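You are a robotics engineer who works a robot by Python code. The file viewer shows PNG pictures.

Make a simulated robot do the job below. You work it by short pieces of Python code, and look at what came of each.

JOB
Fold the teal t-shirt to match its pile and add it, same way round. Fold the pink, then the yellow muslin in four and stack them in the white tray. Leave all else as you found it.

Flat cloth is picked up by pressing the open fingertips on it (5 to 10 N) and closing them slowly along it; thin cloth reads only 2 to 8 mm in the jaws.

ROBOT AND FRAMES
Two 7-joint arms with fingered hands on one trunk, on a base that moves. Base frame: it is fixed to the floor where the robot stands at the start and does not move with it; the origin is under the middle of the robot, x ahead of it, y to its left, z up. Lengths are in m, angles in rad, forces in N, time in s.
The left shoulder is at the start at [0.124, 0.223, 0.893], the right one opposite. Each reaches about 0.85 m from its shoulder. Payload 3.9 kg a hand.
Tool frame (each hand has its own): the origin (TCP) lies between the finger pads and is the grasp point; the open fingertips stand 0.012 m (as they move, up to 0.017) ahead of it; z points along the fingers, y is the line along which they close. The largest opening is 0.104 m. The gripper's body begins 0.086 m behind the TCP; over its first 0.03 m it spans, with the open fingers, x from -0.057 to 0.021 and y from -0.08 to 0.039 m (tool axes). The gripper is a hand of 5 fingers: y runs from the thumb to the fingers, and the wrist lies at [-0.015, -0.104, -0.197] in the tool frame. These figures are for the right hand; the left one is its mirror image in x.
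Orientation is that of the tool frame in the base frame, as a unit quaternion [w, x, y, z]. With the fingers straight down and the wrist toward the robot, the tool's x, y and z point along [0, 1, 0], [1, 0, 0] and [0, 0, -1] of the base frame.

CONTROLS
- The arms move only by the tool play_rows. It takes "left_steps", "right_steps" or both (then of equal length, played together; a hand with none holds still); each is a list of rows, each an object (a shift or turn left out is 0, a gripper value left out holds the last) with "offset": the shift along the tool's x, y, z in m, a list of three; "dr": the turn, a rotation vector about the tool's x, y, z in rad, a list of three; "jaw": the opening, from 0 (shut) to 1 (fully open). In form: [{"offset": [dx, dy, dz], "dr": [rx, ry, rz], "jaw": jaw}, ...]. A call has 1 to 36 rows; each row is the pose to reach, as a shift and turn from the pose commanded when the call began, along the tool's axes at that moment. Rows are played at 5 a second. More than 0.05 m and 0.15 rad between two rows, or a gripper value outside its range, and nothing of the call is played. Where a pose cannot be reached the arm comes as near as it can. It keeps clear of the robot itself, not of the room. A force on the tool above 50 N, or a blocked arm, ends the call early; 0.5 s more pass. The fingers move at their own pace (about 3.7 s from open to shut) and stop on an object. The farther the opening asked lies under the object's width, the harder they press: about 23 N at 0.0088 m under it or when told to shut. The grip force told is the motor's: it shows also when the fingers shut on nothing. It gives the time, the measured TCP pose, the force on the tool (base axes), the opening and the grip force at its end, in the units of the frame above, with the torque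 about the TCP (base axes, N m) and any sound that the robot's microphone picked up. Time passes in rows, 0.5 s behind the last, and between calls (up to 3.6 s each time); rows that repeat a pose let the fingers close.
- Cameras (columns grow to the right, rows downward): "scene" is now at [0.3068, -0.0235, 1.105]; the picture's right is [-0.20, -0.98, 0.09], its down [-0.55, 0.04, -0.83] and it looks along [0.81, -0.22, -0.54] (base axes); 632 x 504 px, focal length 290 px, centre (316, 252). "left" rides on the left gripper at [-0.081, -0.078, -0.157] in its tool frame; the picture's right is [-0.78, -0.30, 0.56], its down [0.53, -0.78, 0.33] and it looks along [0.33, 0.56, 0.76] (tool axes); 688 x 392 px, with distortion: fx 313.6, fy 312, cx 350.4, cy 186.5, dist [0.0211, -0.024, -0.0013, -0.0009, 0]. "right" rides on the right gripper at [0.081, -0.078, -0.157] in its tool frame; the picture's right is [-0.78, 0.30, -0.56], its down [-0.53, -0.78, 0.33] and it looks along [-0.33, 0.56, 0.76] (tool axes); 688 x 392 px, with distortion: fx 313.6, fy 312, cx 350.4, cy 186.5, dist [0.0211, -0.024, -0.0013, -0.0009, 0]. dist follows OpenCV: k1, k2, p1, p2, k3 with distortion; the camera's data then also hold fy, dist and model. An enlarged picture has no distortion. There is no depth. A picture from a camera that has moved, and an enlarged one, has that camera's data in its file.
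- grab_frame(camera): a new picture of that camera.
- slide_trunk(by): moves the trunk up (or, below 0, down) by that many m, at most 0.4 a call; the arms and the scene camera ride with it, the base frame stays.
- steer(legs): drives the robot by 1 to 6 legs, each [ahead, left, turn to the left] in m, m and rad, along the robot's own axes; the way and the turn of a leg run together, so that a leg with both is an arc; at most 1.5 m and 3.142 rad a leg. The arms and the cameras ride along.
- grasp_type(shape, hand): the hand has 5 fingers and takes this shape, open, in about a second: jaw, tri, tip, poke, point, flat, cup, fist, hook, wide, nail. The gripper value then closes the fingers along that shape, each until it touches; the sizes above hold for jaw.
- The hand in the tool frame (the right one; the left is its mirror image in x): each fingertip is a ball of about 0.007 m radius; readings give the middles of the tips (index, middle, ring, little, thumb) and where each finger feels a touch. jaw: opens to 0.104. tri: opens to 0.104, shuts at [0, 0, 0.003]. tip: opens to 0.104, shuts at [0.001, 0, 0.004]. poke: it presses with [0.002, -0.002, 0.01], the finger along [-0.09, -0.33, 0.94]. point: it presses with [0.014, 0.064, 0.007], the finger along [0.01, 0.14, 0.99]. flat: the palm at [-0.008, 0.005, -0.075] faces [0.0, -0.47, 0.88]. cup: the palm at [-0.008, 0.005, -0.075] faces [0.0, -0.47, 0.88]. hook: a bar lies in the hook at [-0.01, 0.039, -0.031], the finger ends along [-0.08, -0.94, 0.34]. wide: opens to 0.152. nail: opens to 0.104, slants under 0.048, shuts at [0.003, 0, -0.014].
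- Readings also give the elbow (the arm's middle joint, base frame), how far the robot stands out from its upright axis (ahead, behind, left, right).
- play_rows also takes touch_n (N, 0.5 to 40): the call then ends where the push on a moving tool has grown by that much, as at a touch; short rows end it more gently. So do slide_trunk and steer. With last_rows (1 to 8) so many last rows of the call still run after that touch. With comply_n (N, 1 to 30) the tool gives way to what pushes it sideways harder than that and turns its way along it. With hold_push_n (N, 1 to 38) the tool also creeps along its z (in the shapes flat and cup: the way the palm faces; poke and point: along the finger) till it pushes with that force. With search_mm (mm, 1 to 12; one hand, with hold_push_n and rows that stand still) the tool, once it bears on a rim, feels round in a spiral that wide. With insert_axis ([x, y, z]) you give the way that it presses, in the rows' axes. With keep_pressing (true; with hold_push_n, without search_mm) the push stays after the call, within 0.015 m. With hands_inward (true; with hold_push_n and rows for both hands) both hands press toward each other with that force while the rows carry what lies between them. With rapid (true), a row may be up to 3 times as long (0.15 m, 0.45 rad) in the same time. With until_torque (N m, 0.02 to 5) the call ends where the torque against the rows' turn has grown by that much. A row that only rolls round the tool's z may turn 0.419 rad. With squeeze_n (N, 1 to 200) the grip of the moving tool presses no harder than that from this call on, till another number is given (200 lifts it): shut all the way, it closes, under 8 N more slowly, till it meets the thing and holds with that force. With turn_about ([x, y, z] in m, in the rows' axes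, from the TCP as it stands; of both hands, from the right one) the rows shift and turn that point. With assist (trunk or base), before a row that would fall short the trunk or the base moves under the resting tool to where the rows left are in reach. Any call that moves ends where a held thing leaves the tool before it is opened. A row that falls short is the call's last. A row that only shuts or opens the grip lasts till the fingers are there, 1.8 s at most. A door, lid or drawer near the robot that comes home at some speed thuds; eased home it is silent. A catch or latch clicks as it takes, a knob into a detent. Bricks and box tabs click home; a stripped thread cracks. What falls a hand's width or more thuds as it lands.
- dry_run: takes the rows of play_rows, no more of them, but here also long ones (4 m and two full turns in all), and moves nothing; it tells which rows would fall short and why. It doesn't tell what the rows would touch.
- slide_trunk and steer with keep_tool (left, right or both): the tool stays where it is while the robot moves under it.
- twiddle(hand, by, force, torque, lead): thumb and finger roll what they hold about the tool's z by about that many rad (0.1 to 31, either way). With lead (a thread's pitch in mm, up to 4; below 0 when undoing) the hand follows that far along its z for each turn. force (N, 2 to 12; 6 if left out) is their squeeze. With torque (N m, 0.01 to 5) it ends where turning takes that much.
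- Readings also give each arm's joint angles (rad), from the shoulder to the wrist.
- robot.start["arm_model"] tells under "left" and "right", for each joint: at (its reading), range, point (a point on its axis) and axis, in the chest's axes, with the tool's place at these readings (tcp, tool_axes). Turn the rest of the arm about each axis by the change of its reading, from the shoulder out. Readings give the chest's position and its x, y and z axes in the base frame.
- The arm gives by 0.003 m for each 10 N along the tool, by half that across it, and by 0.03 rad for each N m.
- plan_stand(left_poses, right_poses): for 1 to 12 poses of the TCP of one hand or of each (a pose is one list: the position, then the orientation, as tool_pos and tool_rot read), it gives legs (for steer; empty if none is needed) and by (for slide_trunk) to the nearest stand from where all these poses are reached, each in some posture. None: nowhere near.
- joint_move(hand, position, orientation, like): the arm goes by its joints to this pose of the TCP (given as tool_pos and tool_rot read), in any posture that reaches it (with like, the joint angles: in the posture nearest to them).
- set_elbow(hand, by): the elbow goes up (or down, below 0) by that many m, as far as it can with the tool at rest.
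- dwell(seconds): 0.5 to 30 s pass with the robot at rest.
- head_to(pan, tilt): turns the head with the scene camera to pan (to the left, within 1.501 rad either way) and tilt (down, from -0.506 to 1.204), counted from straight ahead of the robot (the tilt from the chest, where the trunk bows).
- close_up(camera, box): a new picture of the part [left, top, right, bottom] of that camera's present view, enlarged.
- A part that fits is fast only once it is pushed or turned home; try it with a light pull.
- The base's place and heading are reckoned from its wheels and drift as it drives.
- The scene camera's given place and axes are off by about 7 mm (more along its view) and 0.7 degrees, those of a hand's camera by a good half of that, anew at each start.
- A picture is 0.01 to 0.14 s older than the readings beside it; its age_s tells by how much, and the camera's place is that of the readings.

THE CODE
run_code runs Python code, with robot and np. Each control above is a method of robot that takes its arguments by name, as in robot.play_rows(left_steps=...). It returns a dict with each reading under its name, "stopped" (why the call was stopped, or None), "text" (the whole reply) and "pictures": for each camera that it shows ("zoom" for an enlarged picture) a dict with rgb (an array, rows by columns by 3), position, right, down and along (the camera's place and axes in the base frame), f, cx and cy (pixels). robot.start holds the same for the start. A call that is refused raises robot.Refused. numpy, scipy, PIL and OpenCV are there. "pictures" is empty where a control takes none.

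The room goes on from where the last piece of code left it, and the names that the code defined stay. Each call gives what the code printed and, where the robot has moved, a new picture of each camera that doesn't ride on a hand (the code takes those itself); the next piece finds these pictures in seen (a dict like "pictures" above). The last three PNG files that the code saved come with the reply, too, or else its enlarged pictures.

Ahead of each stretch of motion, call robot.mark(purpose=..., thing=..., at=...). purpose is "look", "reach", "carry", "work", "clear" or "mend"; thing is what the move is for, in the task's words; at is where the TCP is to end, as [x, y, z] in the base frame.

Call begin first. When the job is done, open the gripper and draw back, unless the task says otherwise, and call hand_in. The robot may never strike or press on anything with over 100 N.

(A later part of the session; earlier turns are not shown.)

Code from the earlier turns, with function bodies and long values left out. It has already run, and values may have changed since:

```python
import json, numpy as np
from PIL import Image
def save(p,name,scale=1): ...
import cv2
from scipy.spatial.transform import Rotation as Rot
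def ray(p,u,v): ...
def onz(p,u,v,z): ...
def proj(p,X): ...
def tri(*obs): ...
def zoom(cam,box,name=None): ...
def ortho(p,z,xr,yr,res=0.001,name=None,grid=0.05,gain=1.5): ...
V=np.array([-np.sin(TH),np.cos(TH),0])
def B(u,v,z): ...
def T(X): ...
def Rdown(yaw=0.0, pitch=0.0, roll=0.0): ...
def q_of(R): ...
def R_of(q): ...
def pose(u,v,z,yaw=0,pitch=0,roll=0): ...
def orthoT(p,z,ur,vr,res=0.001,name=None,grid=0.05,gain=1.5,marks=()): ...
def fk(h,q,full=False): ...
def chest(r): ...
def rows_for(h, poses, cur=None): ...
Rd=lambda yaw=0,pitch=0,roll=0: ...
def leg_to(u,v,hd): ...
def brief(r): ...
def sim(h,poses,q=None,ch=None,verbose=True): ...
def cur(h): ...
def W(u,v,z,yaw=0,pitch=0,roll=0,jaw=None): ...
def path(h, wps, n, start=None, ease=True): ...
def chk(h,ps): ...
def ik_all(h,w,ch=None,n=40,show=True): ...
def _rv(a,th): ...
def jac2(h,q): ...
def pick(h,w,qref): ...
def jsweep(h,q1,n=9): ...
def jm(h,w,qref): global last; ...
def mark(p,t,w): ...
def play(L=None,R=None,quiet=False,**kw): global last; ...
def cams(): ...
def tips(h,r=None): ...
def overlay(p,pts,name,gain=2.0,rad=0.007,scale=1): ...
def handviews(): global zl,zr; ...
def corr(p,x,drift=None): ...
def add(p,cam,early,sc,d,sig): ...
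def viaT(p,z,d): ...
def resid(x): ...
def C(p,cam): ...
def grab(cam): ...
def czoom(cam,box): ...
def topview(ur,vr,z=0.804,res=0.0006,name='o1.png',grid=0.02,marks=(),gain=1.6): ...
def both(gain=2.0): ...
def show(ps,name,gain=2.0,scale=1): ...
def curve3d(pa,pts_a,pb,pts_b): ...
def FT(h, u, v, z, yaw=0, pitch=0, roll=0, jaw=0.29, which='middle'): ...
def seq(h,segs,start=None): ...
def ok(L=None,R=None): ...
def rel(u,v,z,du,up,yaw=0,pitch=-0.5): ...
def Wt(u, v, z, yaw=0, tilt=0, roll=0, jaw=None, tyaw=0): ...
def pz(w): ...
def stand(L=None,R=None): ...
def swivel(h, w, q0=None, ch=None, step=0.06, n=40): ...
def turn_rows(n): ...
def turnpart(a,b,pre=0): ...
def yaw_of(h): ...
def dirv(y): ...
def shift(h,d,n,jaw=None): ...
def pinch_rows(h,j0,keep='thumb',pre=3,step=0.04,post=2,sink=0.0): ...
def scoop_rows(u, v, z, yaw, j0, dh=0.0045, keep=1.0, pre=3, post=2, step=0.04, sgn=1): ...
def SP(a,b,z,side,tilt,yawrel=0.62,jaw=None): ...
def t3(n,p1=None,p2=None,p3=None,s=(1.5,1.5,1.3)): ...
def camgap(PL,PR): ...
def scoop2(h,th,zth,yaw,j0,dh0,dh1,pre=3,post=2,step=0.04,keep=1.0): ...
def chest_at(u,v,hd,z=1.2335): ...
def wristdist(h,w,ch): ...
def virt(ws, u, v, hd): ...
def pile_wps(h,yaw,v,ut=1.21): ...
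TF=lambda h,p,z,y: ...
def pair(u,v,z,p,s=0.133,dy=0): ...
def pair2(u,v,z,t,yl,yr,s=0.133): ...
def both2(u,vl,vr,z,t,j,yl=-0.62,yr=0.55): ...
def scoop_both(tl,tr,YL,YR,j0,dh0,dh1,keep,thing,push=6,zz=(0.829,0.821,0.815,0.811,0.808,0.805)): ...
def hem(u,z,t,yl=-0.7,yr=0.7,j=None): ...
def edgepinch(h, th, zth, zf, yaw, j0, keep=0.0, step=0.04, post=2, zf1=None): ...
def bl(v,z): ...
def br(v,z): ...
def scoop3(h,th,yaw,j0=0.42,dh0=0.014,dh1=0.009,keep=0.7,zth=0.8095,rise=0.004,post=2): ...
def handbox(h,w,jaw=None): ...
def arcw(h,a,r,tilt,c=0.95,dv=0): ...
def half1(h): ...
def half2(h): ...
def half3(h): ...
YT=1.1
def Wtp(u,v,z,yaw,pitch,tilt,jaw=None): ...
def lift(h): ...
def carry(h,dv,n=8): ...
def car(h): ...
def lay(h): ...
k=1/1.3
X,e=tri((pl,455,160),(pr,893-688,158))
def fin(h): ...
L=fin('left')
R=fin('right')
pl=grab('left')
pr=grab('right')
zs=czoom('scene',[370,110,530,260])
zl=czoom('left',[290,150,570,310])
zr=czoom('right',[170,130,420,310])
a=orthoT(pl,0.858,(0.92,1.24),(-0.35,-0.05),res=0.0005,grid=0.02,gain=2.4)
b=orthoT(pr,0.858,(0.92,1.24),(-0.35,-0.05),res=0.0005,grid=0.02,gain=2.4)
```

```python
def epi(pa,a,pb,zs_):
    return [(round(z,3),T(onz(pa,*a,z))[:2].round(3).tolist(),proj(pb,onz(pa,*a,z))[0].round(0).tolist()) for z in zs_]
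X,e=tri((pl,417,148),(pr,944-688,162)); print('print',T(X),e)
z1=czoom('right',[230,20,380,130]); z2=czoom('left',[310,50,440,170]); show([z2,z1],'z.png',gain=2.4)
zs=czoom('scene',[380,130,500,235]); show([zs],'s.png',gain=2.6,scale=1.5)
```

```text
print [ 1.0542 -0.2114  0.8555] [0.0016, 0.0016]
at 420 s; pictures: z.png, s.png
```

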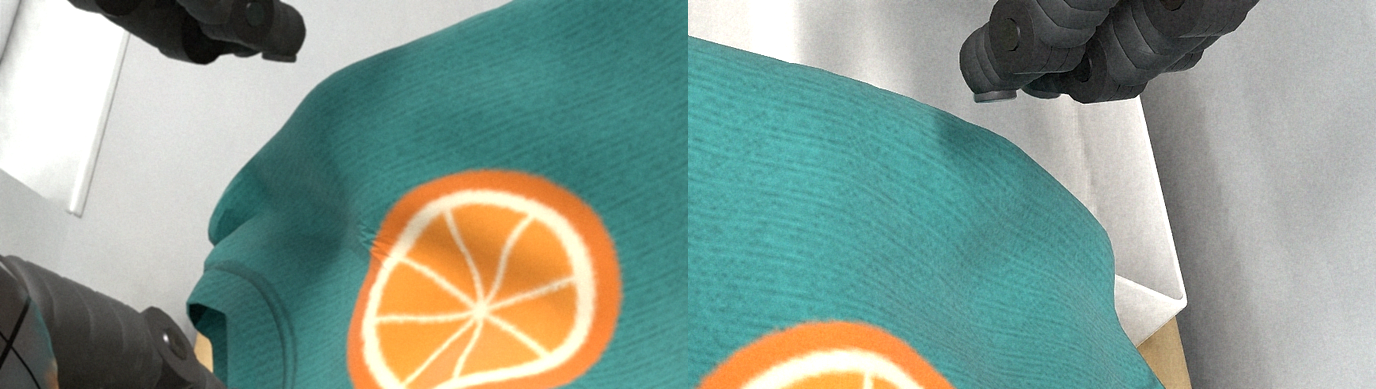

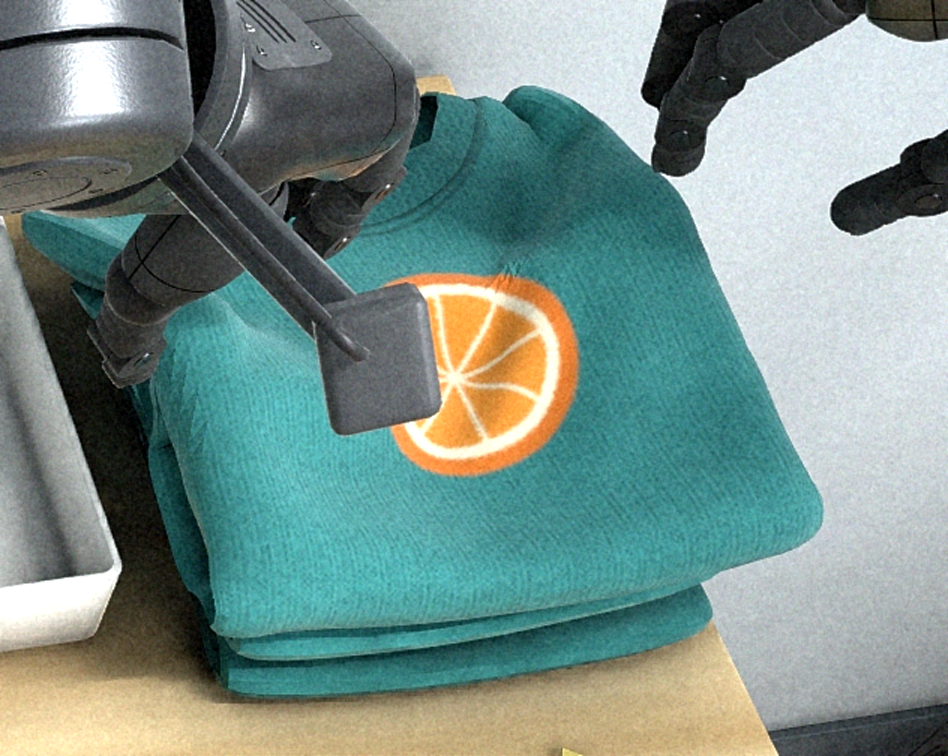

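```python
def pat(h,z):
    return FT('left',1.112,-0.128,z,yaw=-1.1,pitch=-0.05,jaw=0.42) if h=='left' else FT('right',1.128,-0.272,z,yaw=0.9,pitch=0.0,jaw=0.42)
L=path('left',[pat('left',0.90),pat('left',0.8575)],7); R=path('right',[pat('right',0.90),pat('right',0.8575)],7)
L+=[L[-1]]*2; R+=[R[-1]]*2
L2=path('left',[pat('left',0.90),Wtp(1.04,-0.09,0.935,-1.1,0.05,0.1,jaw=0.42)],6,start=L[-1]); R2=path('right',[pat('right',0.90),Wtp(1.06,-0.30,0.935,0.9,0.05,0.1,jaw=0.42)],6,start=R[-1])
o=sim('left',L+L2); o=sim('right',R+R2); print(chk('left',L),camgap(L,R).min(1), ok(L+L2,R+R2))
```

```text
left maxerr 0.0002 elbow max v 0.318 min z 1.131 wrist max v 0.019 end elbow [0.963 0.318 1.165] q [ 1.37  0.01 -1.66  1.38  0.88 -0.85  0.67]
right maxerr 0.0003 elbow max v -0.271 min z 1.097 wrist max v -0.379 end elbow [ 0.689 -0.323  1.102] q [ 0.83  0.91 -0.61  1.13  1.7  -1.27 -1.2 ]
(np.float64(0.0162), 0.078) [0.224 0.181] True
at 420 s; pictures: scene
```

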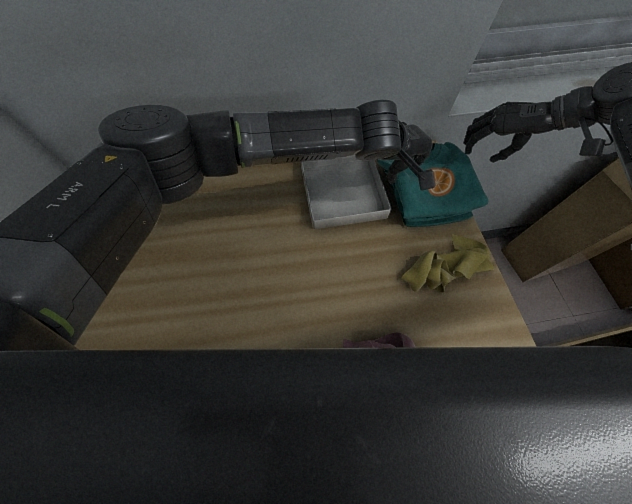

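```python
mark('work','teal t-shirt',R[-1]); r=play(L,R,touch_n=8); print(T(tips('left')),T(tips('right')))
pl=grab('left'); pr=grab('right'); show([pl,pr],'z.png',gain=2.4)
mark('clear','teal t-shirt',R2[-1]); r=play(L2,R2)
pl=grab('left'); pr=grab('right'); show([pl,pr],'b.png',gain=2.4)
a=orthoT(pl,0.856,(0.92,1.24),(-0.35,-0.05),res=0.0005,grid=0.02,gain=2.4); b=orthoT(pr,0.856,(0.92,1.24),(-0.35,-0.05),res=0.0005,grid=0.02,gain=2.4)
Image.fromarray(np.hstack([a,b])).save('o1.png')
```

```text
t=424.1 stopped=None
 left uvz=[ 1.09   -0.1079  0.864 ] gap=0.0436 grip=0.0 F=[-0.8  0.7  2.8] elbow=[0.929 0.253 1.13 ]
 right uvz=[ 1.1018 -0.2874  0.8622] gap=0.0438 grip=0.0 F=[ 0.6 -0.6  2.9] elbow=[ 0.767 -0.27   1.098]
 base uv=[0.6009 0.1766] hd=-0.185 out=[0.65, 0.34, 0.29, 0.53] chest=[0.5744 0.1798 1.2347]
  left_mean force: [-0.53, 0.85, 2.62]
  right_mean force: [-0.12, -0.58, 2.43]
  left joints allow a turn about the tool's z of: [0.349, -0.873]
  right joints allow a turn about the tool's z of: [3.142, -0.175]
  stops so far: 1
[[ 1.0975 -0.1357  0.8581]
 [ 1.1128 -0.1283  0.8589]
 [ 1.1281 -0.1216  0.8627]
 [ 1.1417 -0.1171  0.8744]
 [ 1.0767 -0.081   0.8622]] [[ 1.1154 -0.2611  0.8582]
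 [ 1.1282 -0.2711  0.8577]
 [ 1.1424 -0.2822  0.8628]
 [ 1.155  -0.2901  0.8736]
 [ 1.0832 -0.3117  0.8585]]
t=426.0 stopped=None
 left uvz=[ 1.0403 -0.0901  0.9343] gap=0.0436 grip=0.2 F=[-0.1  0.3  0.1] elbow=[0.963 0.322 1.16 ]
 right uvz=[ 1.0601 -0.3001  0.9336] gap=0.0438 grip=0.1 F=[-0.5 -0.2  0.1] elbow=[ 0.688 -0.32   1.1  ]
 base uv=[0.6009 0.1767] hd=-0.185 out=[0.6, 0.33, 0.28, 0.56] chest=[0.5746 0.1794 1.2356]
  left joints allow a turn about the tool's z of: [1.396, -1.396]
  right joints allow a turn about the tool's z of: [4.189, -1.047]
  stops so far: 1
at 426 s; pictures: scene, z.png, b.png, o1.png
```

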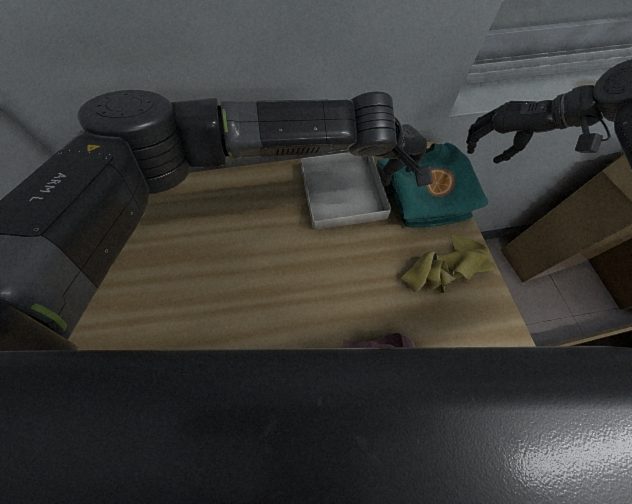

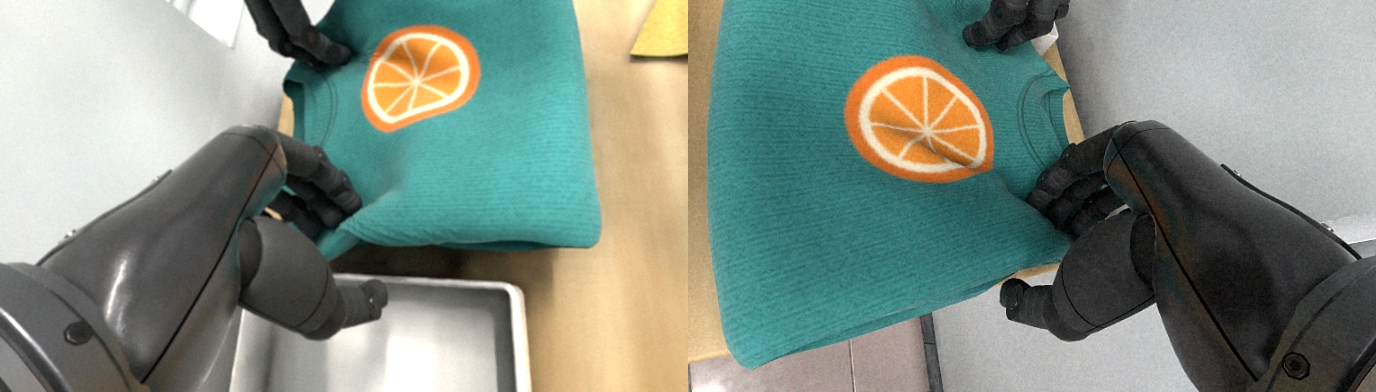

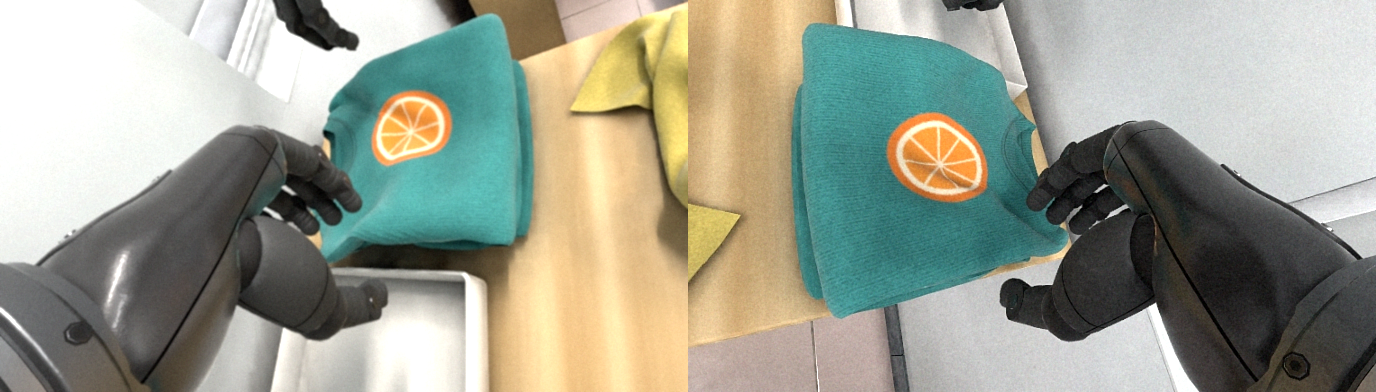

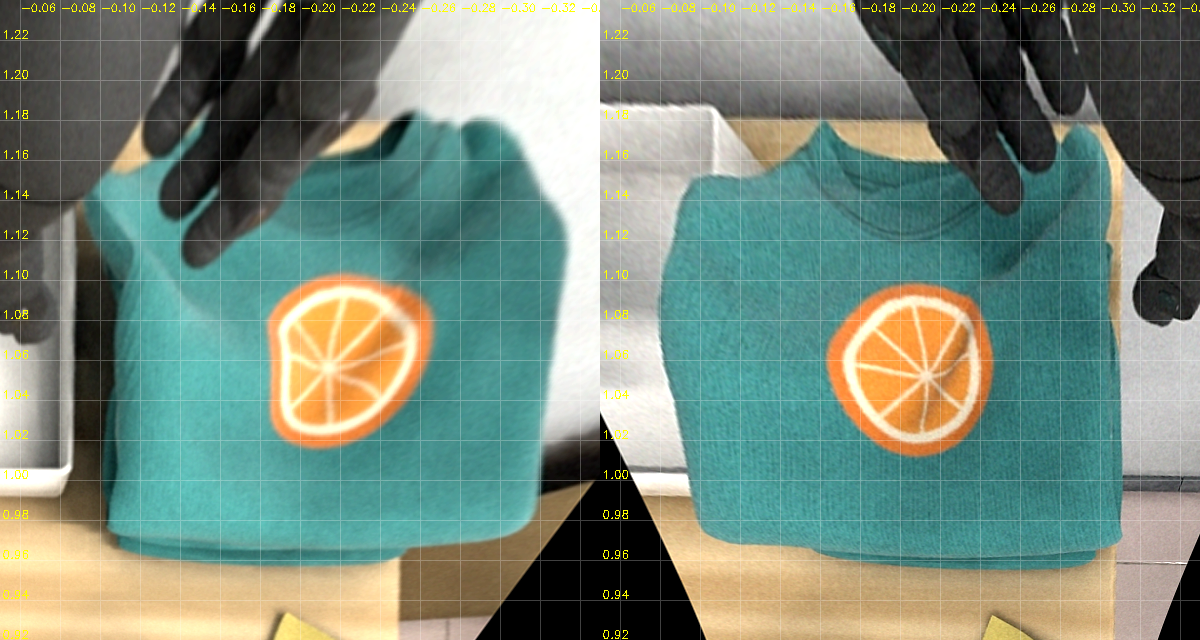

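```python
def sq(h,u,v,z):
    return FT('left',u,v,z,yaw=-1.35,pitch=-0.08,jaw=0.12) if h=='left' else FT('right',u,v,z,yaw=1.1,pitch=0.0,jaw=0.12)
L=path('left',[sq('left',1.135,-0.074,0.885),sq('left',1.135,-0.078,0.852)],7)+path('left',[sq('left',1.135,-0.098,0.850),sq('left',1.135,-0.116,0.849)],5,start=sq('left',1.135,-0.078,0.852))
R=path('right',[sq('right',1.112,-0.330,0.885),sq('right',1.112,-0.328,0.850)],7)+path('right',[sq('right',1.112,-0.296,0.849)],5,start=sq('right',1.112,-0.328,0.850))
o=sim('left',L); o=sim('right',R); print(chk('left',L),chk('right',R),camgap(L,R).min(1), ok(L,R))
```

```text
left maxerr 0.0394 elbow max v 0.321 min z 1.133 wrist max v 0.034 end elbow [0.903 0.204 1.141] q [ 1.25 -0.38 -1.55  0.11  1.76 -0.83 -0.76]
right maxerr 0.0398 elbow max v -0.230 min z 1.102 wrist max v -0.401 end elbow [ 0.825 -0.23   1.139] q [ 1.2   0.47 -0.73  0.13  1.52 -1.43 -1.81]
left hand would fall short: row 10, 11, 12 (row 10: joint 2 at its end (1 is at the shoulder); short by 0.007 m and 0.0 rad; the last pose is in reach with the trunk moved by -0.05 m; with assist the robot looks for a place from which the rows are in reach)
right hand would fall short: row 4, 5, 6, 7, 8, 9, 10, 11 (row 4: the arm is stretched; short by 0.006 m and 0.017 rad; another posture of the arm reaches the last pose; with assist the robot looks for a place from which the rows are in reach)
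(np.float64(0.0281), 0.091) (np.float64(0.0205), 0.076) [0.288 0.199] False
at 426 s; pictures: scene
```

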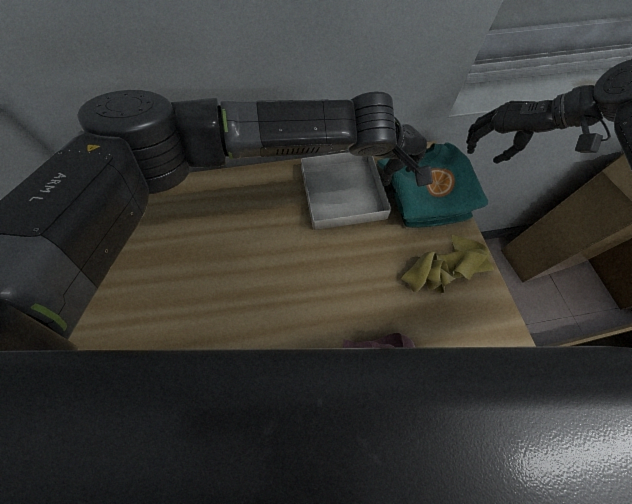

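```python
def FTt(h,u,v,z,yaw,pitch,tilt,jaw,which='middle'):
    s=1 if h=='left' else -1
    t={'middle':[0.0107*s,0.007+0.052*jaw,0.004],'index':[-0.006*s,0.007+0.052*jaw,0.004],'thumb':[0,-0.008-0.052*jaw,0.003]}[which]
    R=Rot.from_rotvec(-tilt*V).as_matrix()@Rdown(yaw,pitch,0); return (B(u,v,z)-R@np.array(t),R,jaw)
def sq(h,u,v,z):
    return FTt('left',u,v,z,-1.25,0.0,0.2,0.06,'index') if h=='left' else FTt('right',u,v,z,1.1,-0.05,0.25,0.06,'index')
L=path('left',[sq('left',1.122,-0.074,0.885),sq('left',1.122,-0.080,0.851)],7)+path('left',[sq('left',1.122,-0.098,0.849),sq('left',1.122,-0.120,0.848)],5,start=sq('left',1.122,-0.080,0.851))
R=path('right',[sq('right',1.09,-0.324,0.885),sq('right',1.09,-0.322,0.849)],7)+path('right',[sq('right',1.09,-0.294,0.848)],5,start=sq('right',1.09,-0.322,0.849))
o=sim('left',L); o=sim('right',R); print(chk('left',L),chk('right',R),camgap(L,R).min(1), ok(L,R))
for h,w in(('left',L[6]),('right',R[6])):
    s=1 if h=='left' else -1; j=0.06
    print(T(w[0]+np.array([[-0.006*s,0.007+0.052*j,0.004],[0.011*s,0.007+0.052*j,0.004],[0.028*s,0.008+0.052*j,0.0],[0,-0.008-0.052*j,0.003]])@w[1].T).round(3))
```

```text
left maxerr 0.0003 elbow max v 0.325 min z 1.127 wrist max v 0.041 end elbow [0.927 0.251 1.127] q [ 1.24 -0.22 -1.68  0.69  1.24 -0.57 -0.09]
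right maxerr 0.0002 elbow max v -0.282 min z 1.078 wrist max v -0.396 end elbow [ 0.731 -0.286  1.078] q [ 0.85  0.72 -0.61  0.81  1.62 -1.24 -1.65]
(np.float64(0.0288), 0.053) (np.float64(0.0191), 0.077) [0.284 0.2  ] True
[[ 1.122 -0.08   0.851]
 [ 1.138 -0.075  0.854]
 [ 1.153 -0.07   0.861]
 [ 1.121 -0.058  0.852]]
[[ 1.09  -0.322  0.849]
 [ 1.105 -0.33   0.853]
 [ 1.119 -0.336  0.86 ]
 [ 1.085 -0.344  0.85 ]]
at 426 s; pictures: scene
```

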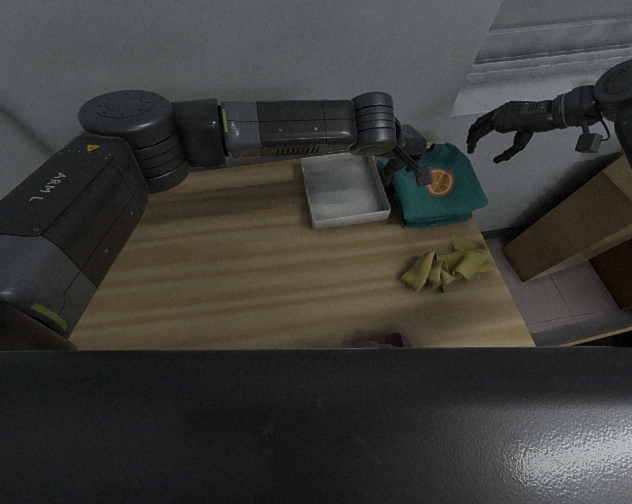

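```python
L=path('left',[sq('left',1.122,-0.070,0.888),sq('left',1.122,-0.074,0.854)],7)+path('left',[sq('left',1.122,-0.098,0.853),sq('left',1.122,-0.116,0.852)],5,start=sq('left',1.122,-0.074,0.854))
R=path('right',[sq('right',1.085,-0.332,0.885),sq('right',1.085,-0.330,0.850)],7)+path('right',[sq('right',1.085,-0.300,0.849)],5,start=sq('right',1.085,-0.330,0.850))
mark('work','teal t-shirt',R[-1]); r=play(L,R); print(T(tips('left')))
pl=grab('left'); pr=grab('right'); show([pl,pr],'z.png',gain=2.4)
L2=path('left',[sq('left',1.115,-0.085,0.862),sq('left',1.08,-0.065,0.89),sq('left',1.02,-0.065,0.895)],7); R2=path('right',[sq('right',1.08,-0.33,0.86),sq('right',1.05,-0.34,0.89),sq('right',1.0,-0.34,0.895)],7)
print(ok(L2,R2)); mark('reach','teal t-shirt',R2[-1]); r=play(L2,R2)
pl=grab('left'); pr=grab('right'); show([pl,pr],'b.png',gain=2.4)
a=orthoT(pl,0.856,(0.92,1.24),(-0.35,-0.05),res=0.0005,grid=0.02,gain=2.4); b=orthoT(pr,0.856,(0.92,1.24),(-0.35,-0.05),res=0.0005,grid=0.02,gain=2.4)
Image.fromarray(np.hstack([a,b])).save('o1.png')
```

```text
t=428.9 stopped=None
 left uvz=[ 1.1235 -0.1046  0.8567] gap=0.0056 grip=0.1 F=[-0.5  1.1  0.9] elbow=[0.931 0.263 1.125]
 right uvz=[ 1.0852 -0.3115  0.8542] gap=0.0080 grip=0.1 F=[-0.1 -0.7  0. ] elbow=[ 0.724 -0.29   1.081]
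 base uv=[0.6009 0.1767] hd=-0.185 out=[0.62, 0.33, 0.28, 0.56] chest=[0.5746 0.1793 1.2358]
  left joints allow a turn about the tool's z of: [0.0, 0.0]
  right joints allow a turn about the tool's z of: [4.014, -0.524]
  stops so far: 1
[[ 1.1217 -0.115   0.8518]
 [ 1.1371 -0.1106  0.8553]
 [ 1.1531 -0.1064  0.861 ]
 [ 1.1648 -0.1039  0.8774]
 [ 1.1207 -0.0947  0.853 ]]
True
t=430.8 stopped=None
 left uvz=[ 1.0208 -0.0526  0.8994] gap=0.0060 grip=0.0 F=[0.2 0.4 0. ] elbow=[0.961 0.354 1.134]
 right uvz=[ 0.9995 -0.3518  0.8995] gap=0.0080 grip=0.1 F=[-0.5  0.2 -0.1] elbow=[ 0.636 -0.338  1.104]
 base uv=[0.6009 0.1767] hd=-0.185 out=[0.54, 0.33, 0.29, 0.61] chest=[0.5734 0.1793 1.2361]
  left joints allow a turn about the tool's z of: [1.571, -1.571]
  right joints allow a turn about the tool's z of: [0.873, -1.745]
  stops so far: 1
at 431 s; pictures: scene, z.png, b.png, o1.png
```

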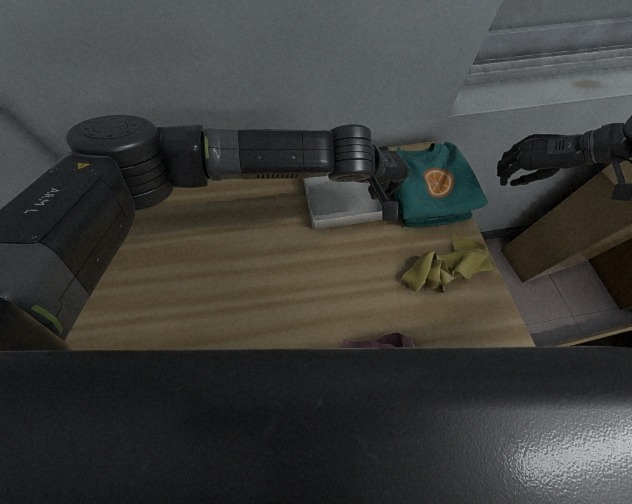

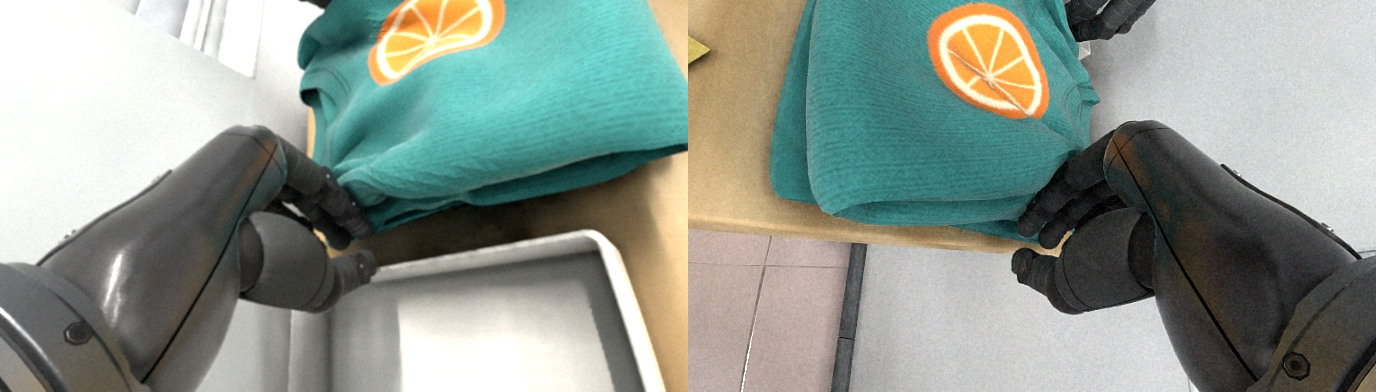

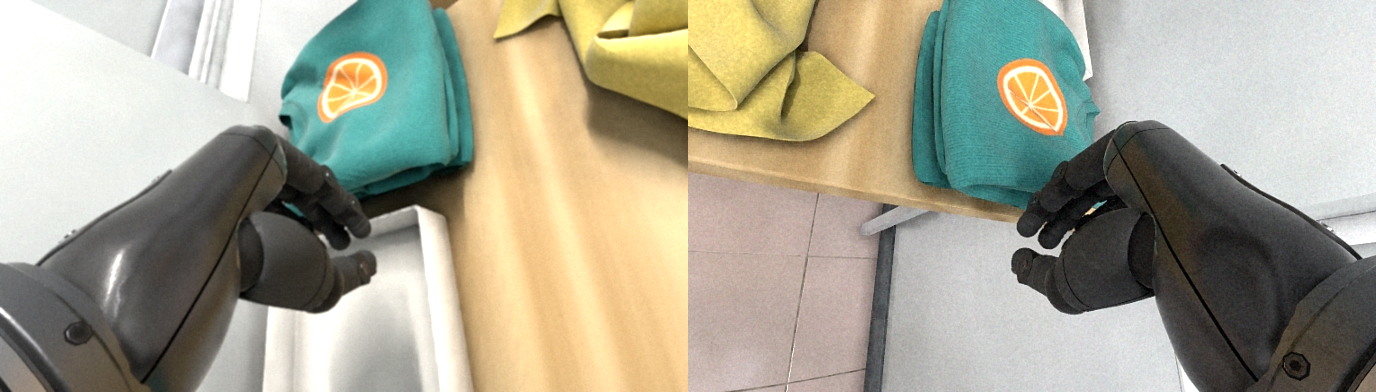

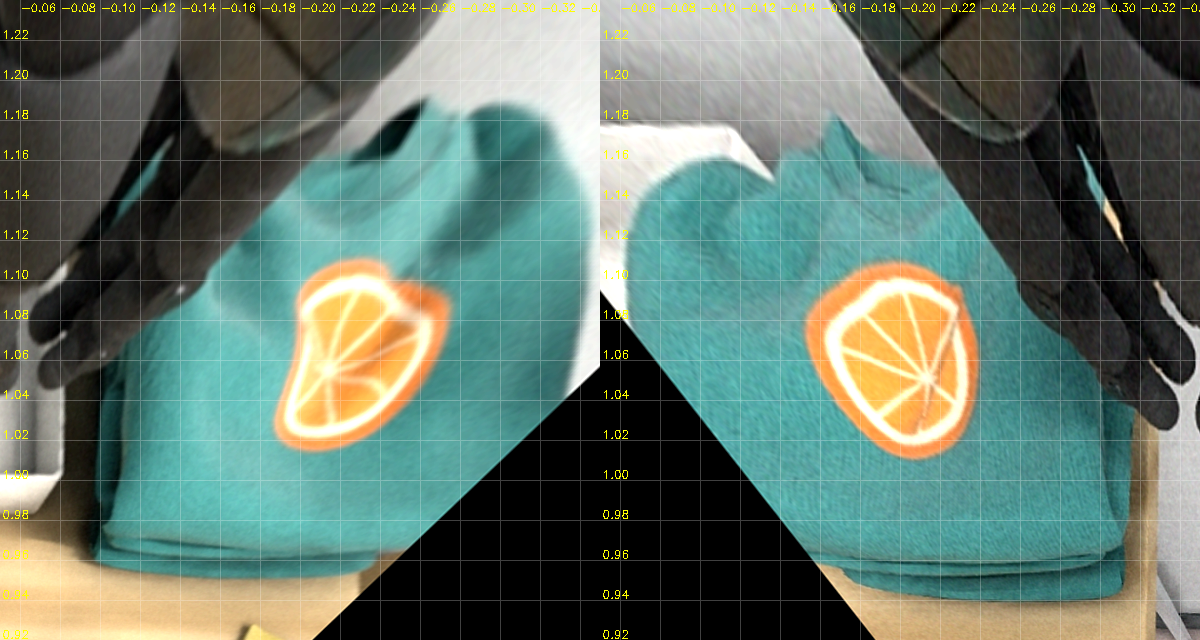

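```python
L=path('left',[W(1.0,0.0,0.94,-1.1,0.05,jaw=0.3),W(0.98,0.22,0.95,-0.8,0,jaw=0.4)],10)
o=sim('left',L); print([round(float(x[1][1]),3) for x in o],chk('left',L))
if ok(L) and max(x[1][1] for x in o)<0.59:
    mark('clear','teal t-shirt',L[-1]); r=play(L,None)
zs=czoom('scene',[380,130,500,235]); show([zs],'s.png',gain=2.6,scale=1.5)
zz=topview((0.90,1.24),(-0.36,-0.04),z=0.856,res=0.0005,gain=2.2)
```

```text
left maxerr 0.0000 elbow max v 0.606 min z 1.138 wrist max v 0.305 end elbow [0.89  0.606 1.167] q [ 1.24  0.94 -1.53  2.3   0.78 -1.07  0.88]
[0.363, 0.38, 0.405, 0.435, 0.469, 0.506, 0.541, 0.57, 0.591, 0.606] (np.float64(0.0418), 0.098)
at 431 s; pictures: scene, s.png, o1.png
```

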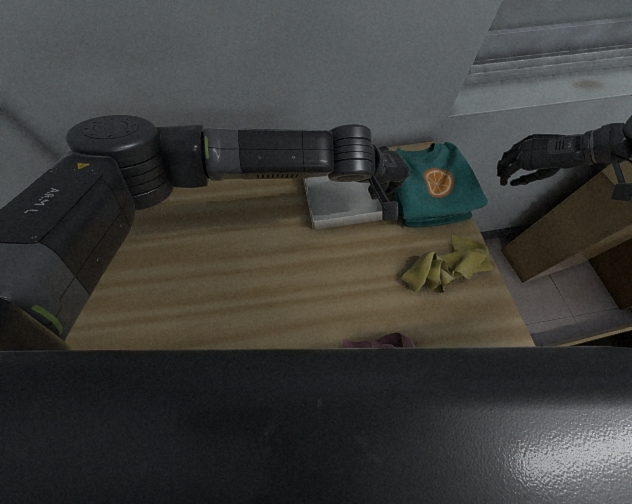

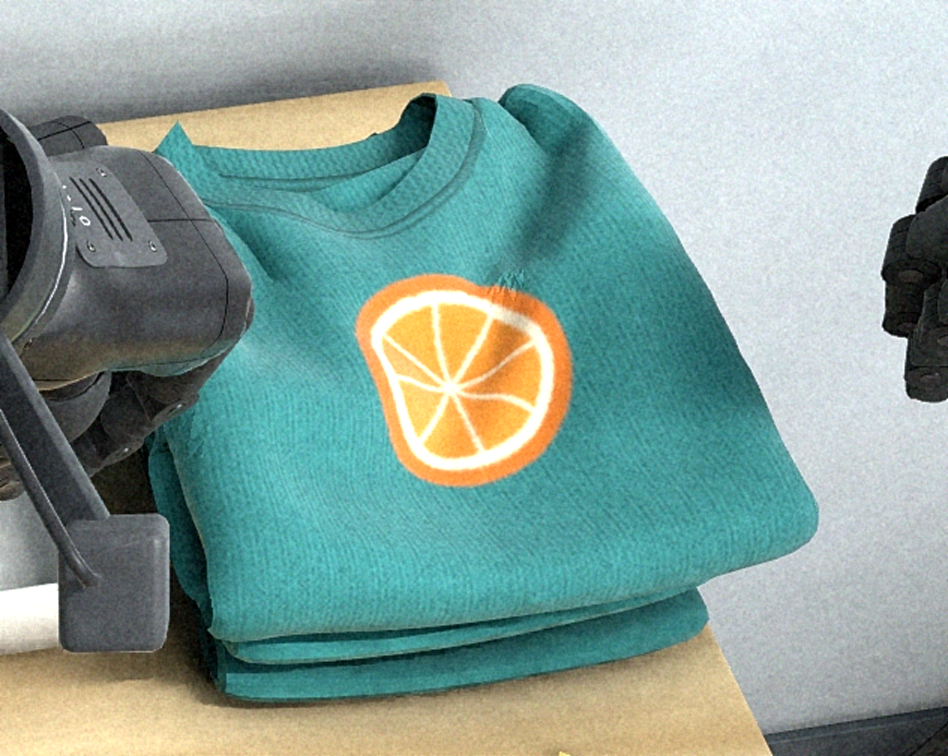

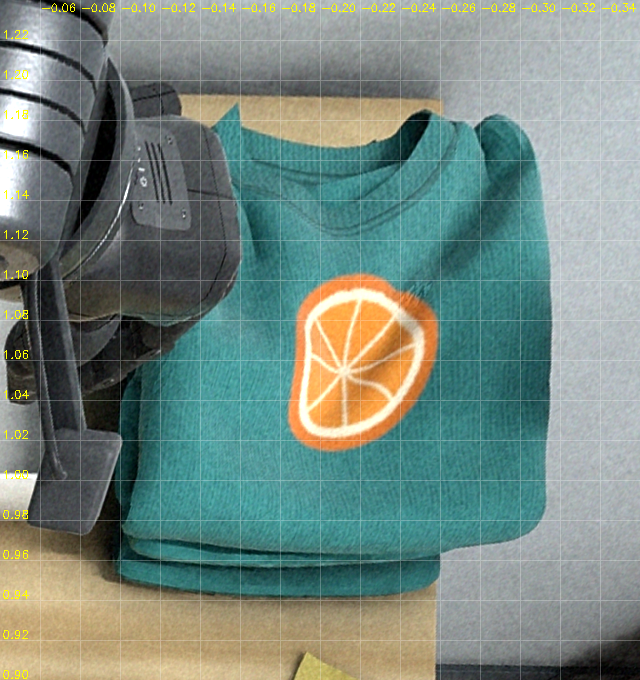

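```python
L=path('left',[W(1.0,0.0,0.94,-1.1,0.05,jaw=0.3),W(0.99,0.12,0.95,-0.9,0,jaw=0.4)],8)
o=sim('left',L)
mark('clear','teal t-shirt',L[-1]); r=play(L,None)
r=robot.set_elbow(hand='left',by=-0.14); last=r; brief(r)
zs=czoom('scene',[380,130,500,235]); show([zs],'s.png',gain=2.6,scale=1.5)
zz=topview((0.90,1.24),(-0.36,-0.04),z=0.856,res=0.0005,gain=2.2)
both(2.4)
```

```text
left maxerr 0.0003 elbow max v 0.514 min z 1.137 wrist max v 0.211 end elbow [0.944 0.514 1.153] q [ 1.27  0.61 -1.54  2.09  0.81 -1.12  0.87]
t=433.0 stopped=None
 left uvz=[0.9892 0.1194 0.9494] gap=0.0392 grip=0.1 F=[-0.2  0.1  0.1] elbow=[0.945 0.517 1.149]
 right uvz=[ 0.9995 -0.3515  0.8994] gap=0.0080 grip=0.1 F=[-0.2 -0.4 -0.2] elbow=[ 0.636 -0.338  1.103]
 base uv=[0.6009 0.1767] hd=-0.185 out=[0.54, 0.34, 0.46, 0.61] chest=[0.5739 0.1805 1.2349]
  left joints allow a turn about the tool's z of: [3.665, -2.094]
  stops so far: 1
t=434.4 stopped=None
 left uvz=[0.9892 0.1191 0.9499] gap=0.0392 grip=0.0 F=[-0.3  0.5  0.2] elbow=[0.876 0.478 1.01 ]
 right uvz=[ 0.9992 -0.3515  0.8999] gap=0.0080 grip=0.1 F=[-0.5 -0.   0. ] elbow=[ 0.636 -0.338  1.104]
 base uv=[0.6009 0.1766] hd=-0.185 out=[0.54, 0.34, 0.42, 0.61] chest=[0.5732 0.1802 1.2351]
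  stops so far: 1
at 434 s; pictures: scene, s.png, o1.png, b.png
```

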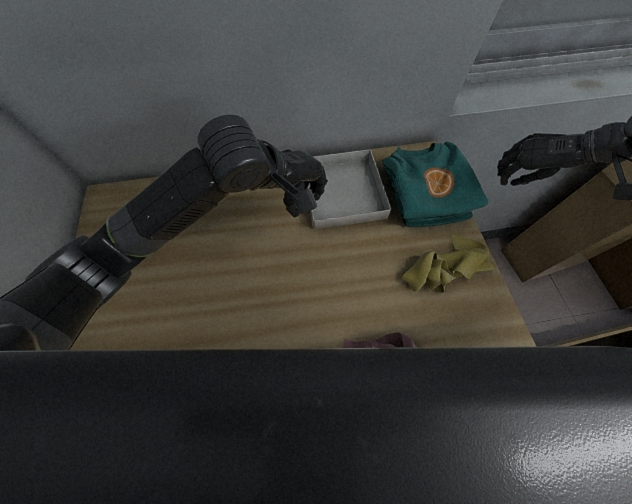

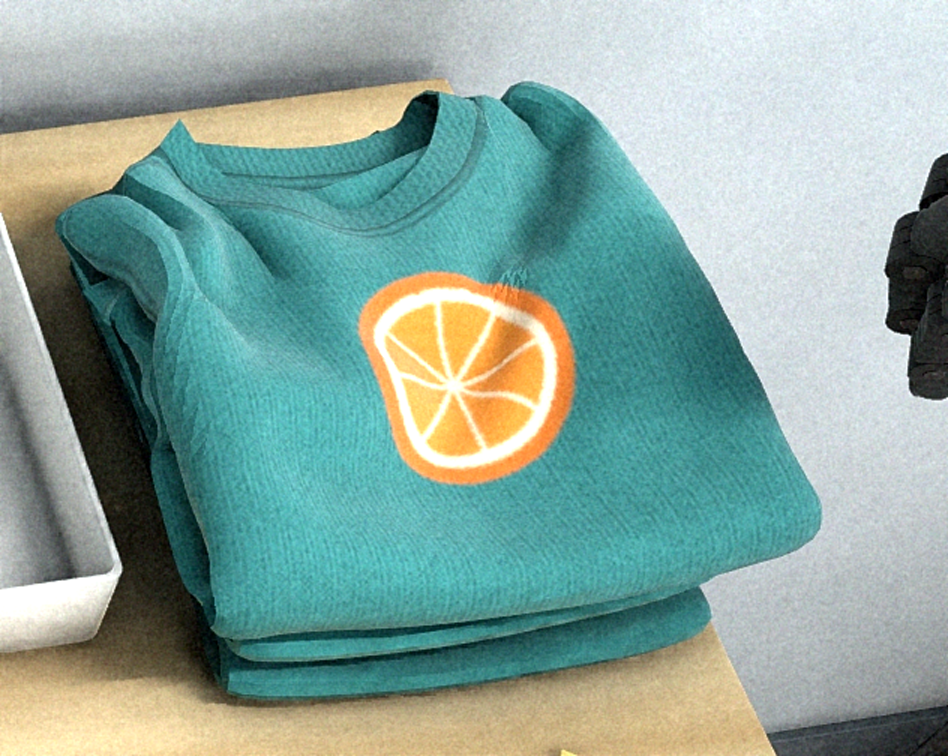

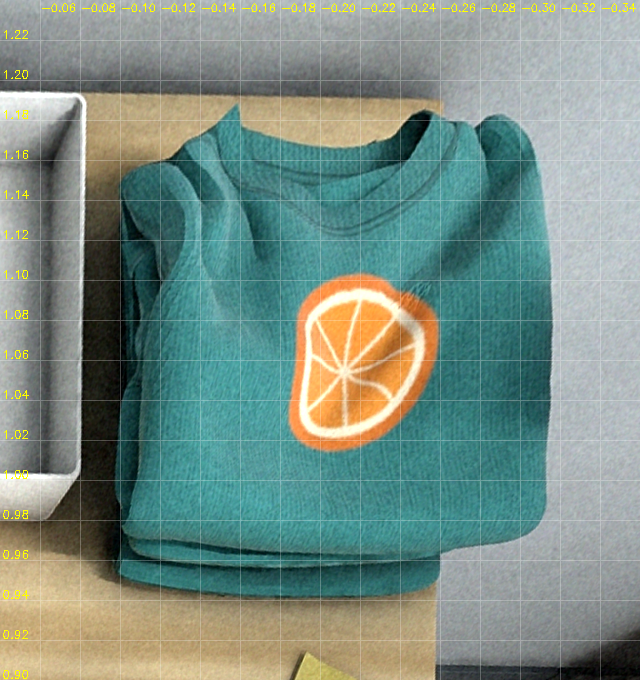

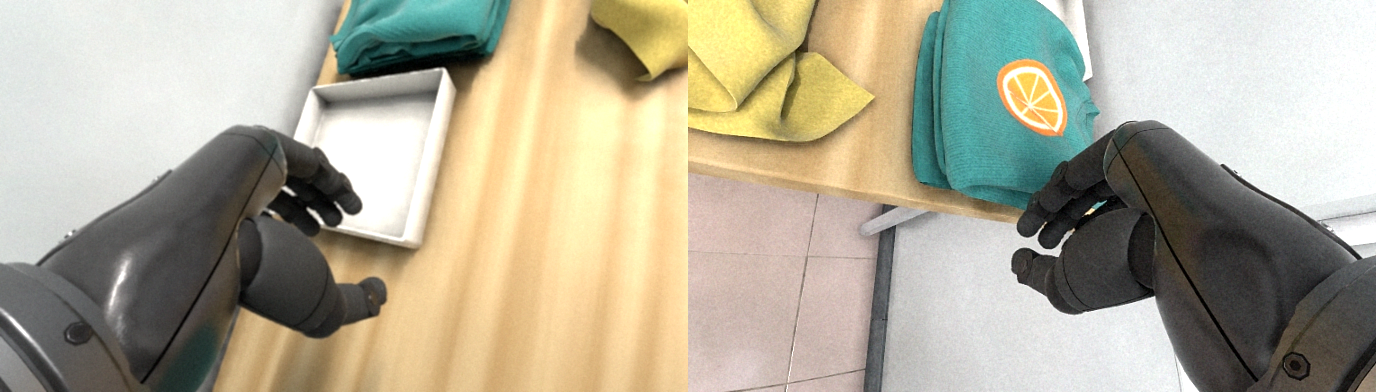

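```python
zl=czoom('left',[325,0,525,100]); 
k=1/1.5
def vert(p,u0,u1,v,z0=0.80,z1=0.92,res=0.0004):
    us=np.arange(u1,u0,-res); zs_=np.arange(z1,z0,-res); U,Zz=np.meshgrid(us,zs_)
    P=np.array([B(a,v,0) for a in us])[None]+Zz[...,None]*np.array([0,0,1.])
    uv=proj(p,P.reshape(-1,3)).reshape(*U.shape,2).astype(np.float32)
    im=cv2.remap(np.clip(np.asarray(p['rgb']).astype(float)*2.4,0,255).astype(np.uint8),uv[...,0],uv[...,1],cv2.INTER_LINEAR)
    for z in np.arange(0.80,z1,0.02):
        y=int((z1-z)/res); cv2.line(im,(0,y),(im.shape[1],y),(255,255,0),1); cv2.putText(im,'%.2f'%z,(2,y-2),0,0.4,(255,255,0))
    return im
show([zl],'z.png',gain=2.6,scale=1.6)
print(T(zl['position']),T(zs['position']))
```

```text
[0.8796 0.1311 1.1039] [0.6583 0.1635 1.418 ]
at 434 s; pictures: z.png
```

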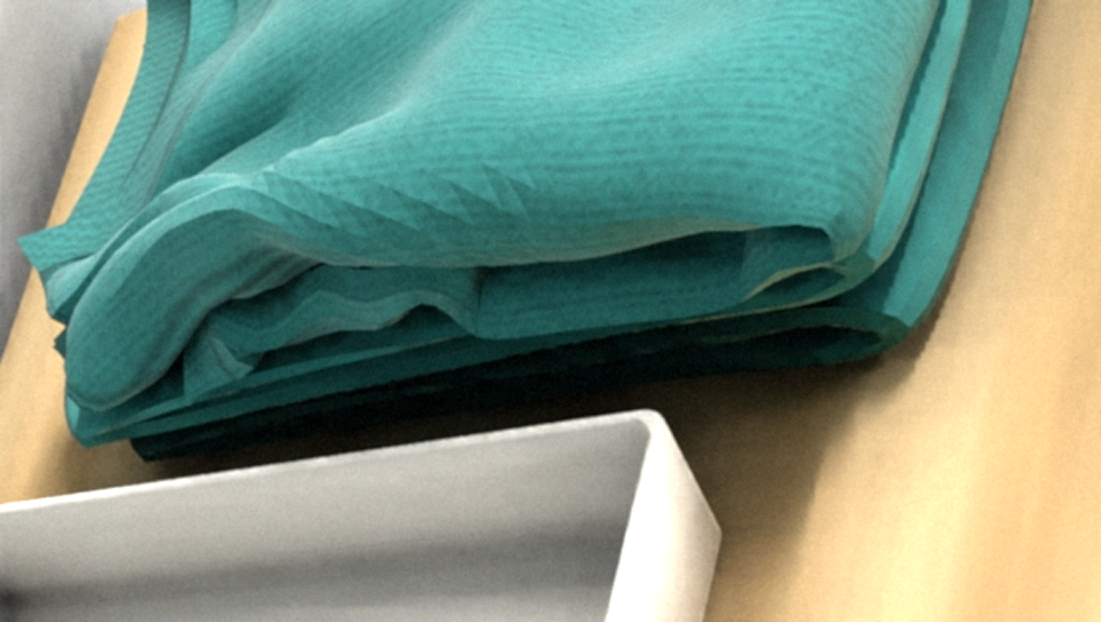

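```python
im=vert(zl,0.94,1.21,-0.115,0.80,0.92,0.0003); Image.fromarray(im).save('o1.png')
X,e=tri((zl,225/1.6,180/1.6),(zs,180/1.5,245/1.5)); print('ridge',T(X),e)
X,e=tri((zl,20/1.6,238/1.6),(zs,180/1.5,121/1.5)); print('neck',T(X),e)
X,e=tri((zl,80/1.6,400/1.6),(zs,58/1.5,222/1.5)); print('shoulder',T(X),e)
```

```text
ridge [ 1.0994 -0.1233  0.8868] [0.0044, 0.0044]
neck [ 1.1895 -0.1598  0.8542] [0.0003, 0.0003]
shoulder [ 1.1478 -0.1009  0.8571] [0.0003, 0.0003]
at 434 s; pictures: o1.png
```

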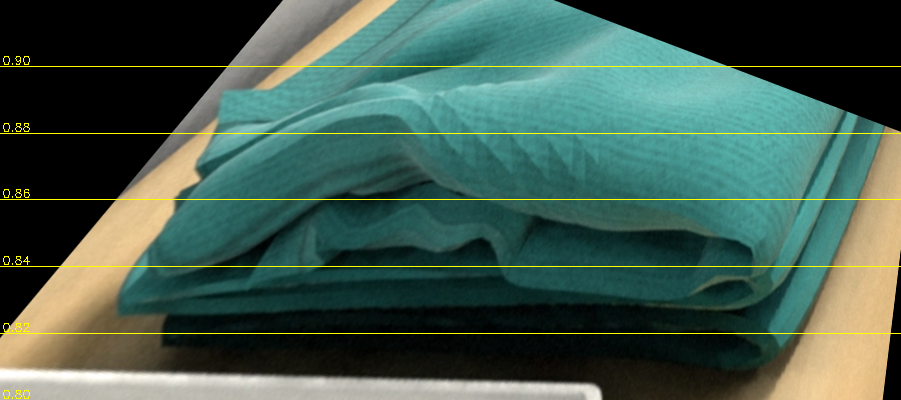

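```python
R=path('right',[W(1.03,-0.30,0.91,0.5,0.25,jaw=0.6),W(1.07,-0.245,0.90,0.05,0.42,jaw=1.0)],9)
print(chk('right',R),ok(None,R)); o=sim('right',R)
```

```text
(np.float64(0.0217), 0.181) True
right maxerr 0.0003 elbow max v -0.313 min z 1.047 wrist max v -0.269 end elbow [ 0.596 -0.313  1.047] q [ 0.29  0.94 -0.44  1.72  0.7  -0.53  0.3 ]
at 434 s; pictures: scene
```

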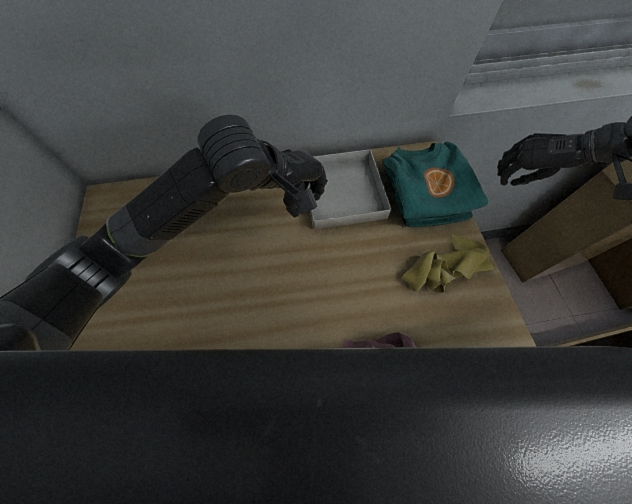

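```python
robot.mark(purpose='reach',thing='teal t-shirt',at=[float(a) for a in B(1.08,-0.25,0.80)])
r=robot.grasp_type(shape='flat',hand='right'); last=r; brief(r); print(np.array(r['right_fingertips']))
Rf=Rdown(0,0.47,0); print(T(np.array(r['right_fingertips'])@Rf.T).round(3), T(Rf@np.array([-0.008,0.005,-0.075])))
```

```text
t=435.3 stopped=None
 left uvz=[0.9895 0.1195 0.9496] gap=0.0392 grip=0.0 F=[-0.2  0.4  0.1] elbow=[0.876 0.478 1.011]
 right uvz=[ 0.9994 -0.3511  0.8996] gap=0.0000 grip=0.0 F=[-0.2 -0.3  0.1] elbow=[ 0.636 -0.338  1.103]
 base uv=[0.6009 0.1767] hd=-0.185 out=[0.56, 0.34, 0.42, 0.61] chest=[0.5735 0.1805 1.235 ]
  stops so far: 1
[[ 0.0119  0.0949 -0.0226]
 [-0.0115  0.1    -0.0134]
 [-0.0317  0.0943 -0.0197]
 [-0.0557  0.0678 -0.0276]
 [ 0.0448  0.0536 -0.046 ]]
[[ 0.074  0.012  0.063]
 [ 0.083 -0.011  0.057]
 [ 0.075 -0.032  0.06 ]
 [ 0.048 -0.056  0.055]
 [ 0.027  0.045  0.065]] [-0.0295 -0.008   0.0691]
at 435 s; pictures: scene
```

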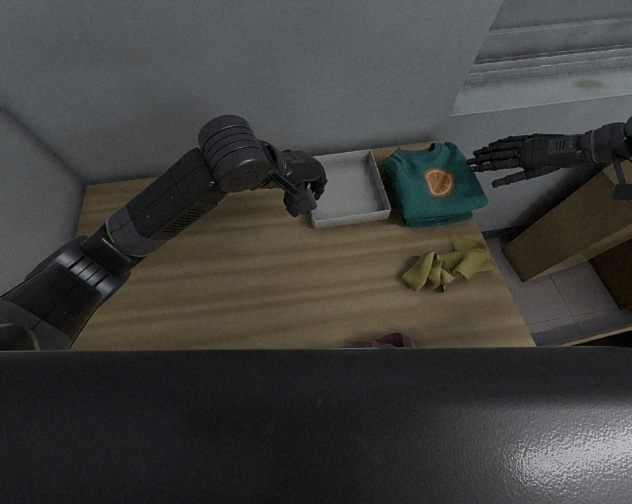

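```python
def flatp(u,v,z,yaw=0.0,pitch=0.54,roll=0.0):
    Rm=Rdown(yaw,pitch,roll); return (B(u,v,z+0.007)-Rm@np.array([-0.0115,0.1,-0.0134]),Rm,None)
ft=np.array(last['right_fingertips'])
for ro in(-0.08,0.08):
    w=flatp(1.17,-0.275,0.85,0,0.54,ro); print(ro,T(w[0]+ft@w[1].T)[:,2].round(3))
```

```text
-0.08 [0.861 0.857 0.861 0.856 0.857]
0.08 [0.864 0.857 0.858 0.85  0.865]
at 435 s; pictures: none, as the robot has not moved
```

```python
RO=-0.07
R=path('right',[flatp(1.13,-0.27,0.935,0.4,0.4,RO),flatp(1.168,-0.262,0.895,0.0,0.54,RO)],11)
R2=[flatp(1.168,-0.262,z,0.0,0.54,RO) for z in(0.885,0.875,0.865,0.858,0.852,0.848,0.844)]
print(chk('right',R),ok(None,R+R2)); o=sim('right',R+R2)
mark('reach','teal t-shirt',R[-1]); r=play(None,R,quiet=True)
mark('work','teal t-shirt',R2[-1]); r=play(None,R2,touch_n=14); print(T(tips('right')))
zs=czoom('scene',[380,110,520,235]); show([zs],'s.png',gain=2.6,scale=1.5)
```

```text
(np.float64(0.022), 0.16) True
right maxerr 0.0003 elbow max v -0.229 min z 0.965 wrist max v -0.253 end elbow [ 0.602 -0.229  0.965] q [ 0.17  0.59 -0.3   1.39  0.53 -0.23  0.02]
Traceback (most recent call last):
  File "code170", line 5, in <module>
    mark('reach','teal t-shirt',R[-1]); r=play(None,R,quiet=True)
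                                          ~~~~^^^^^^^^^^^^^^^^^^^
  File "code15", line 12, in play
    r=robot.play_rows(**a,**kw); last=r
Refused: row 5 steps farther than a row can; nothing moved
at 435 s; pictures: scene
```

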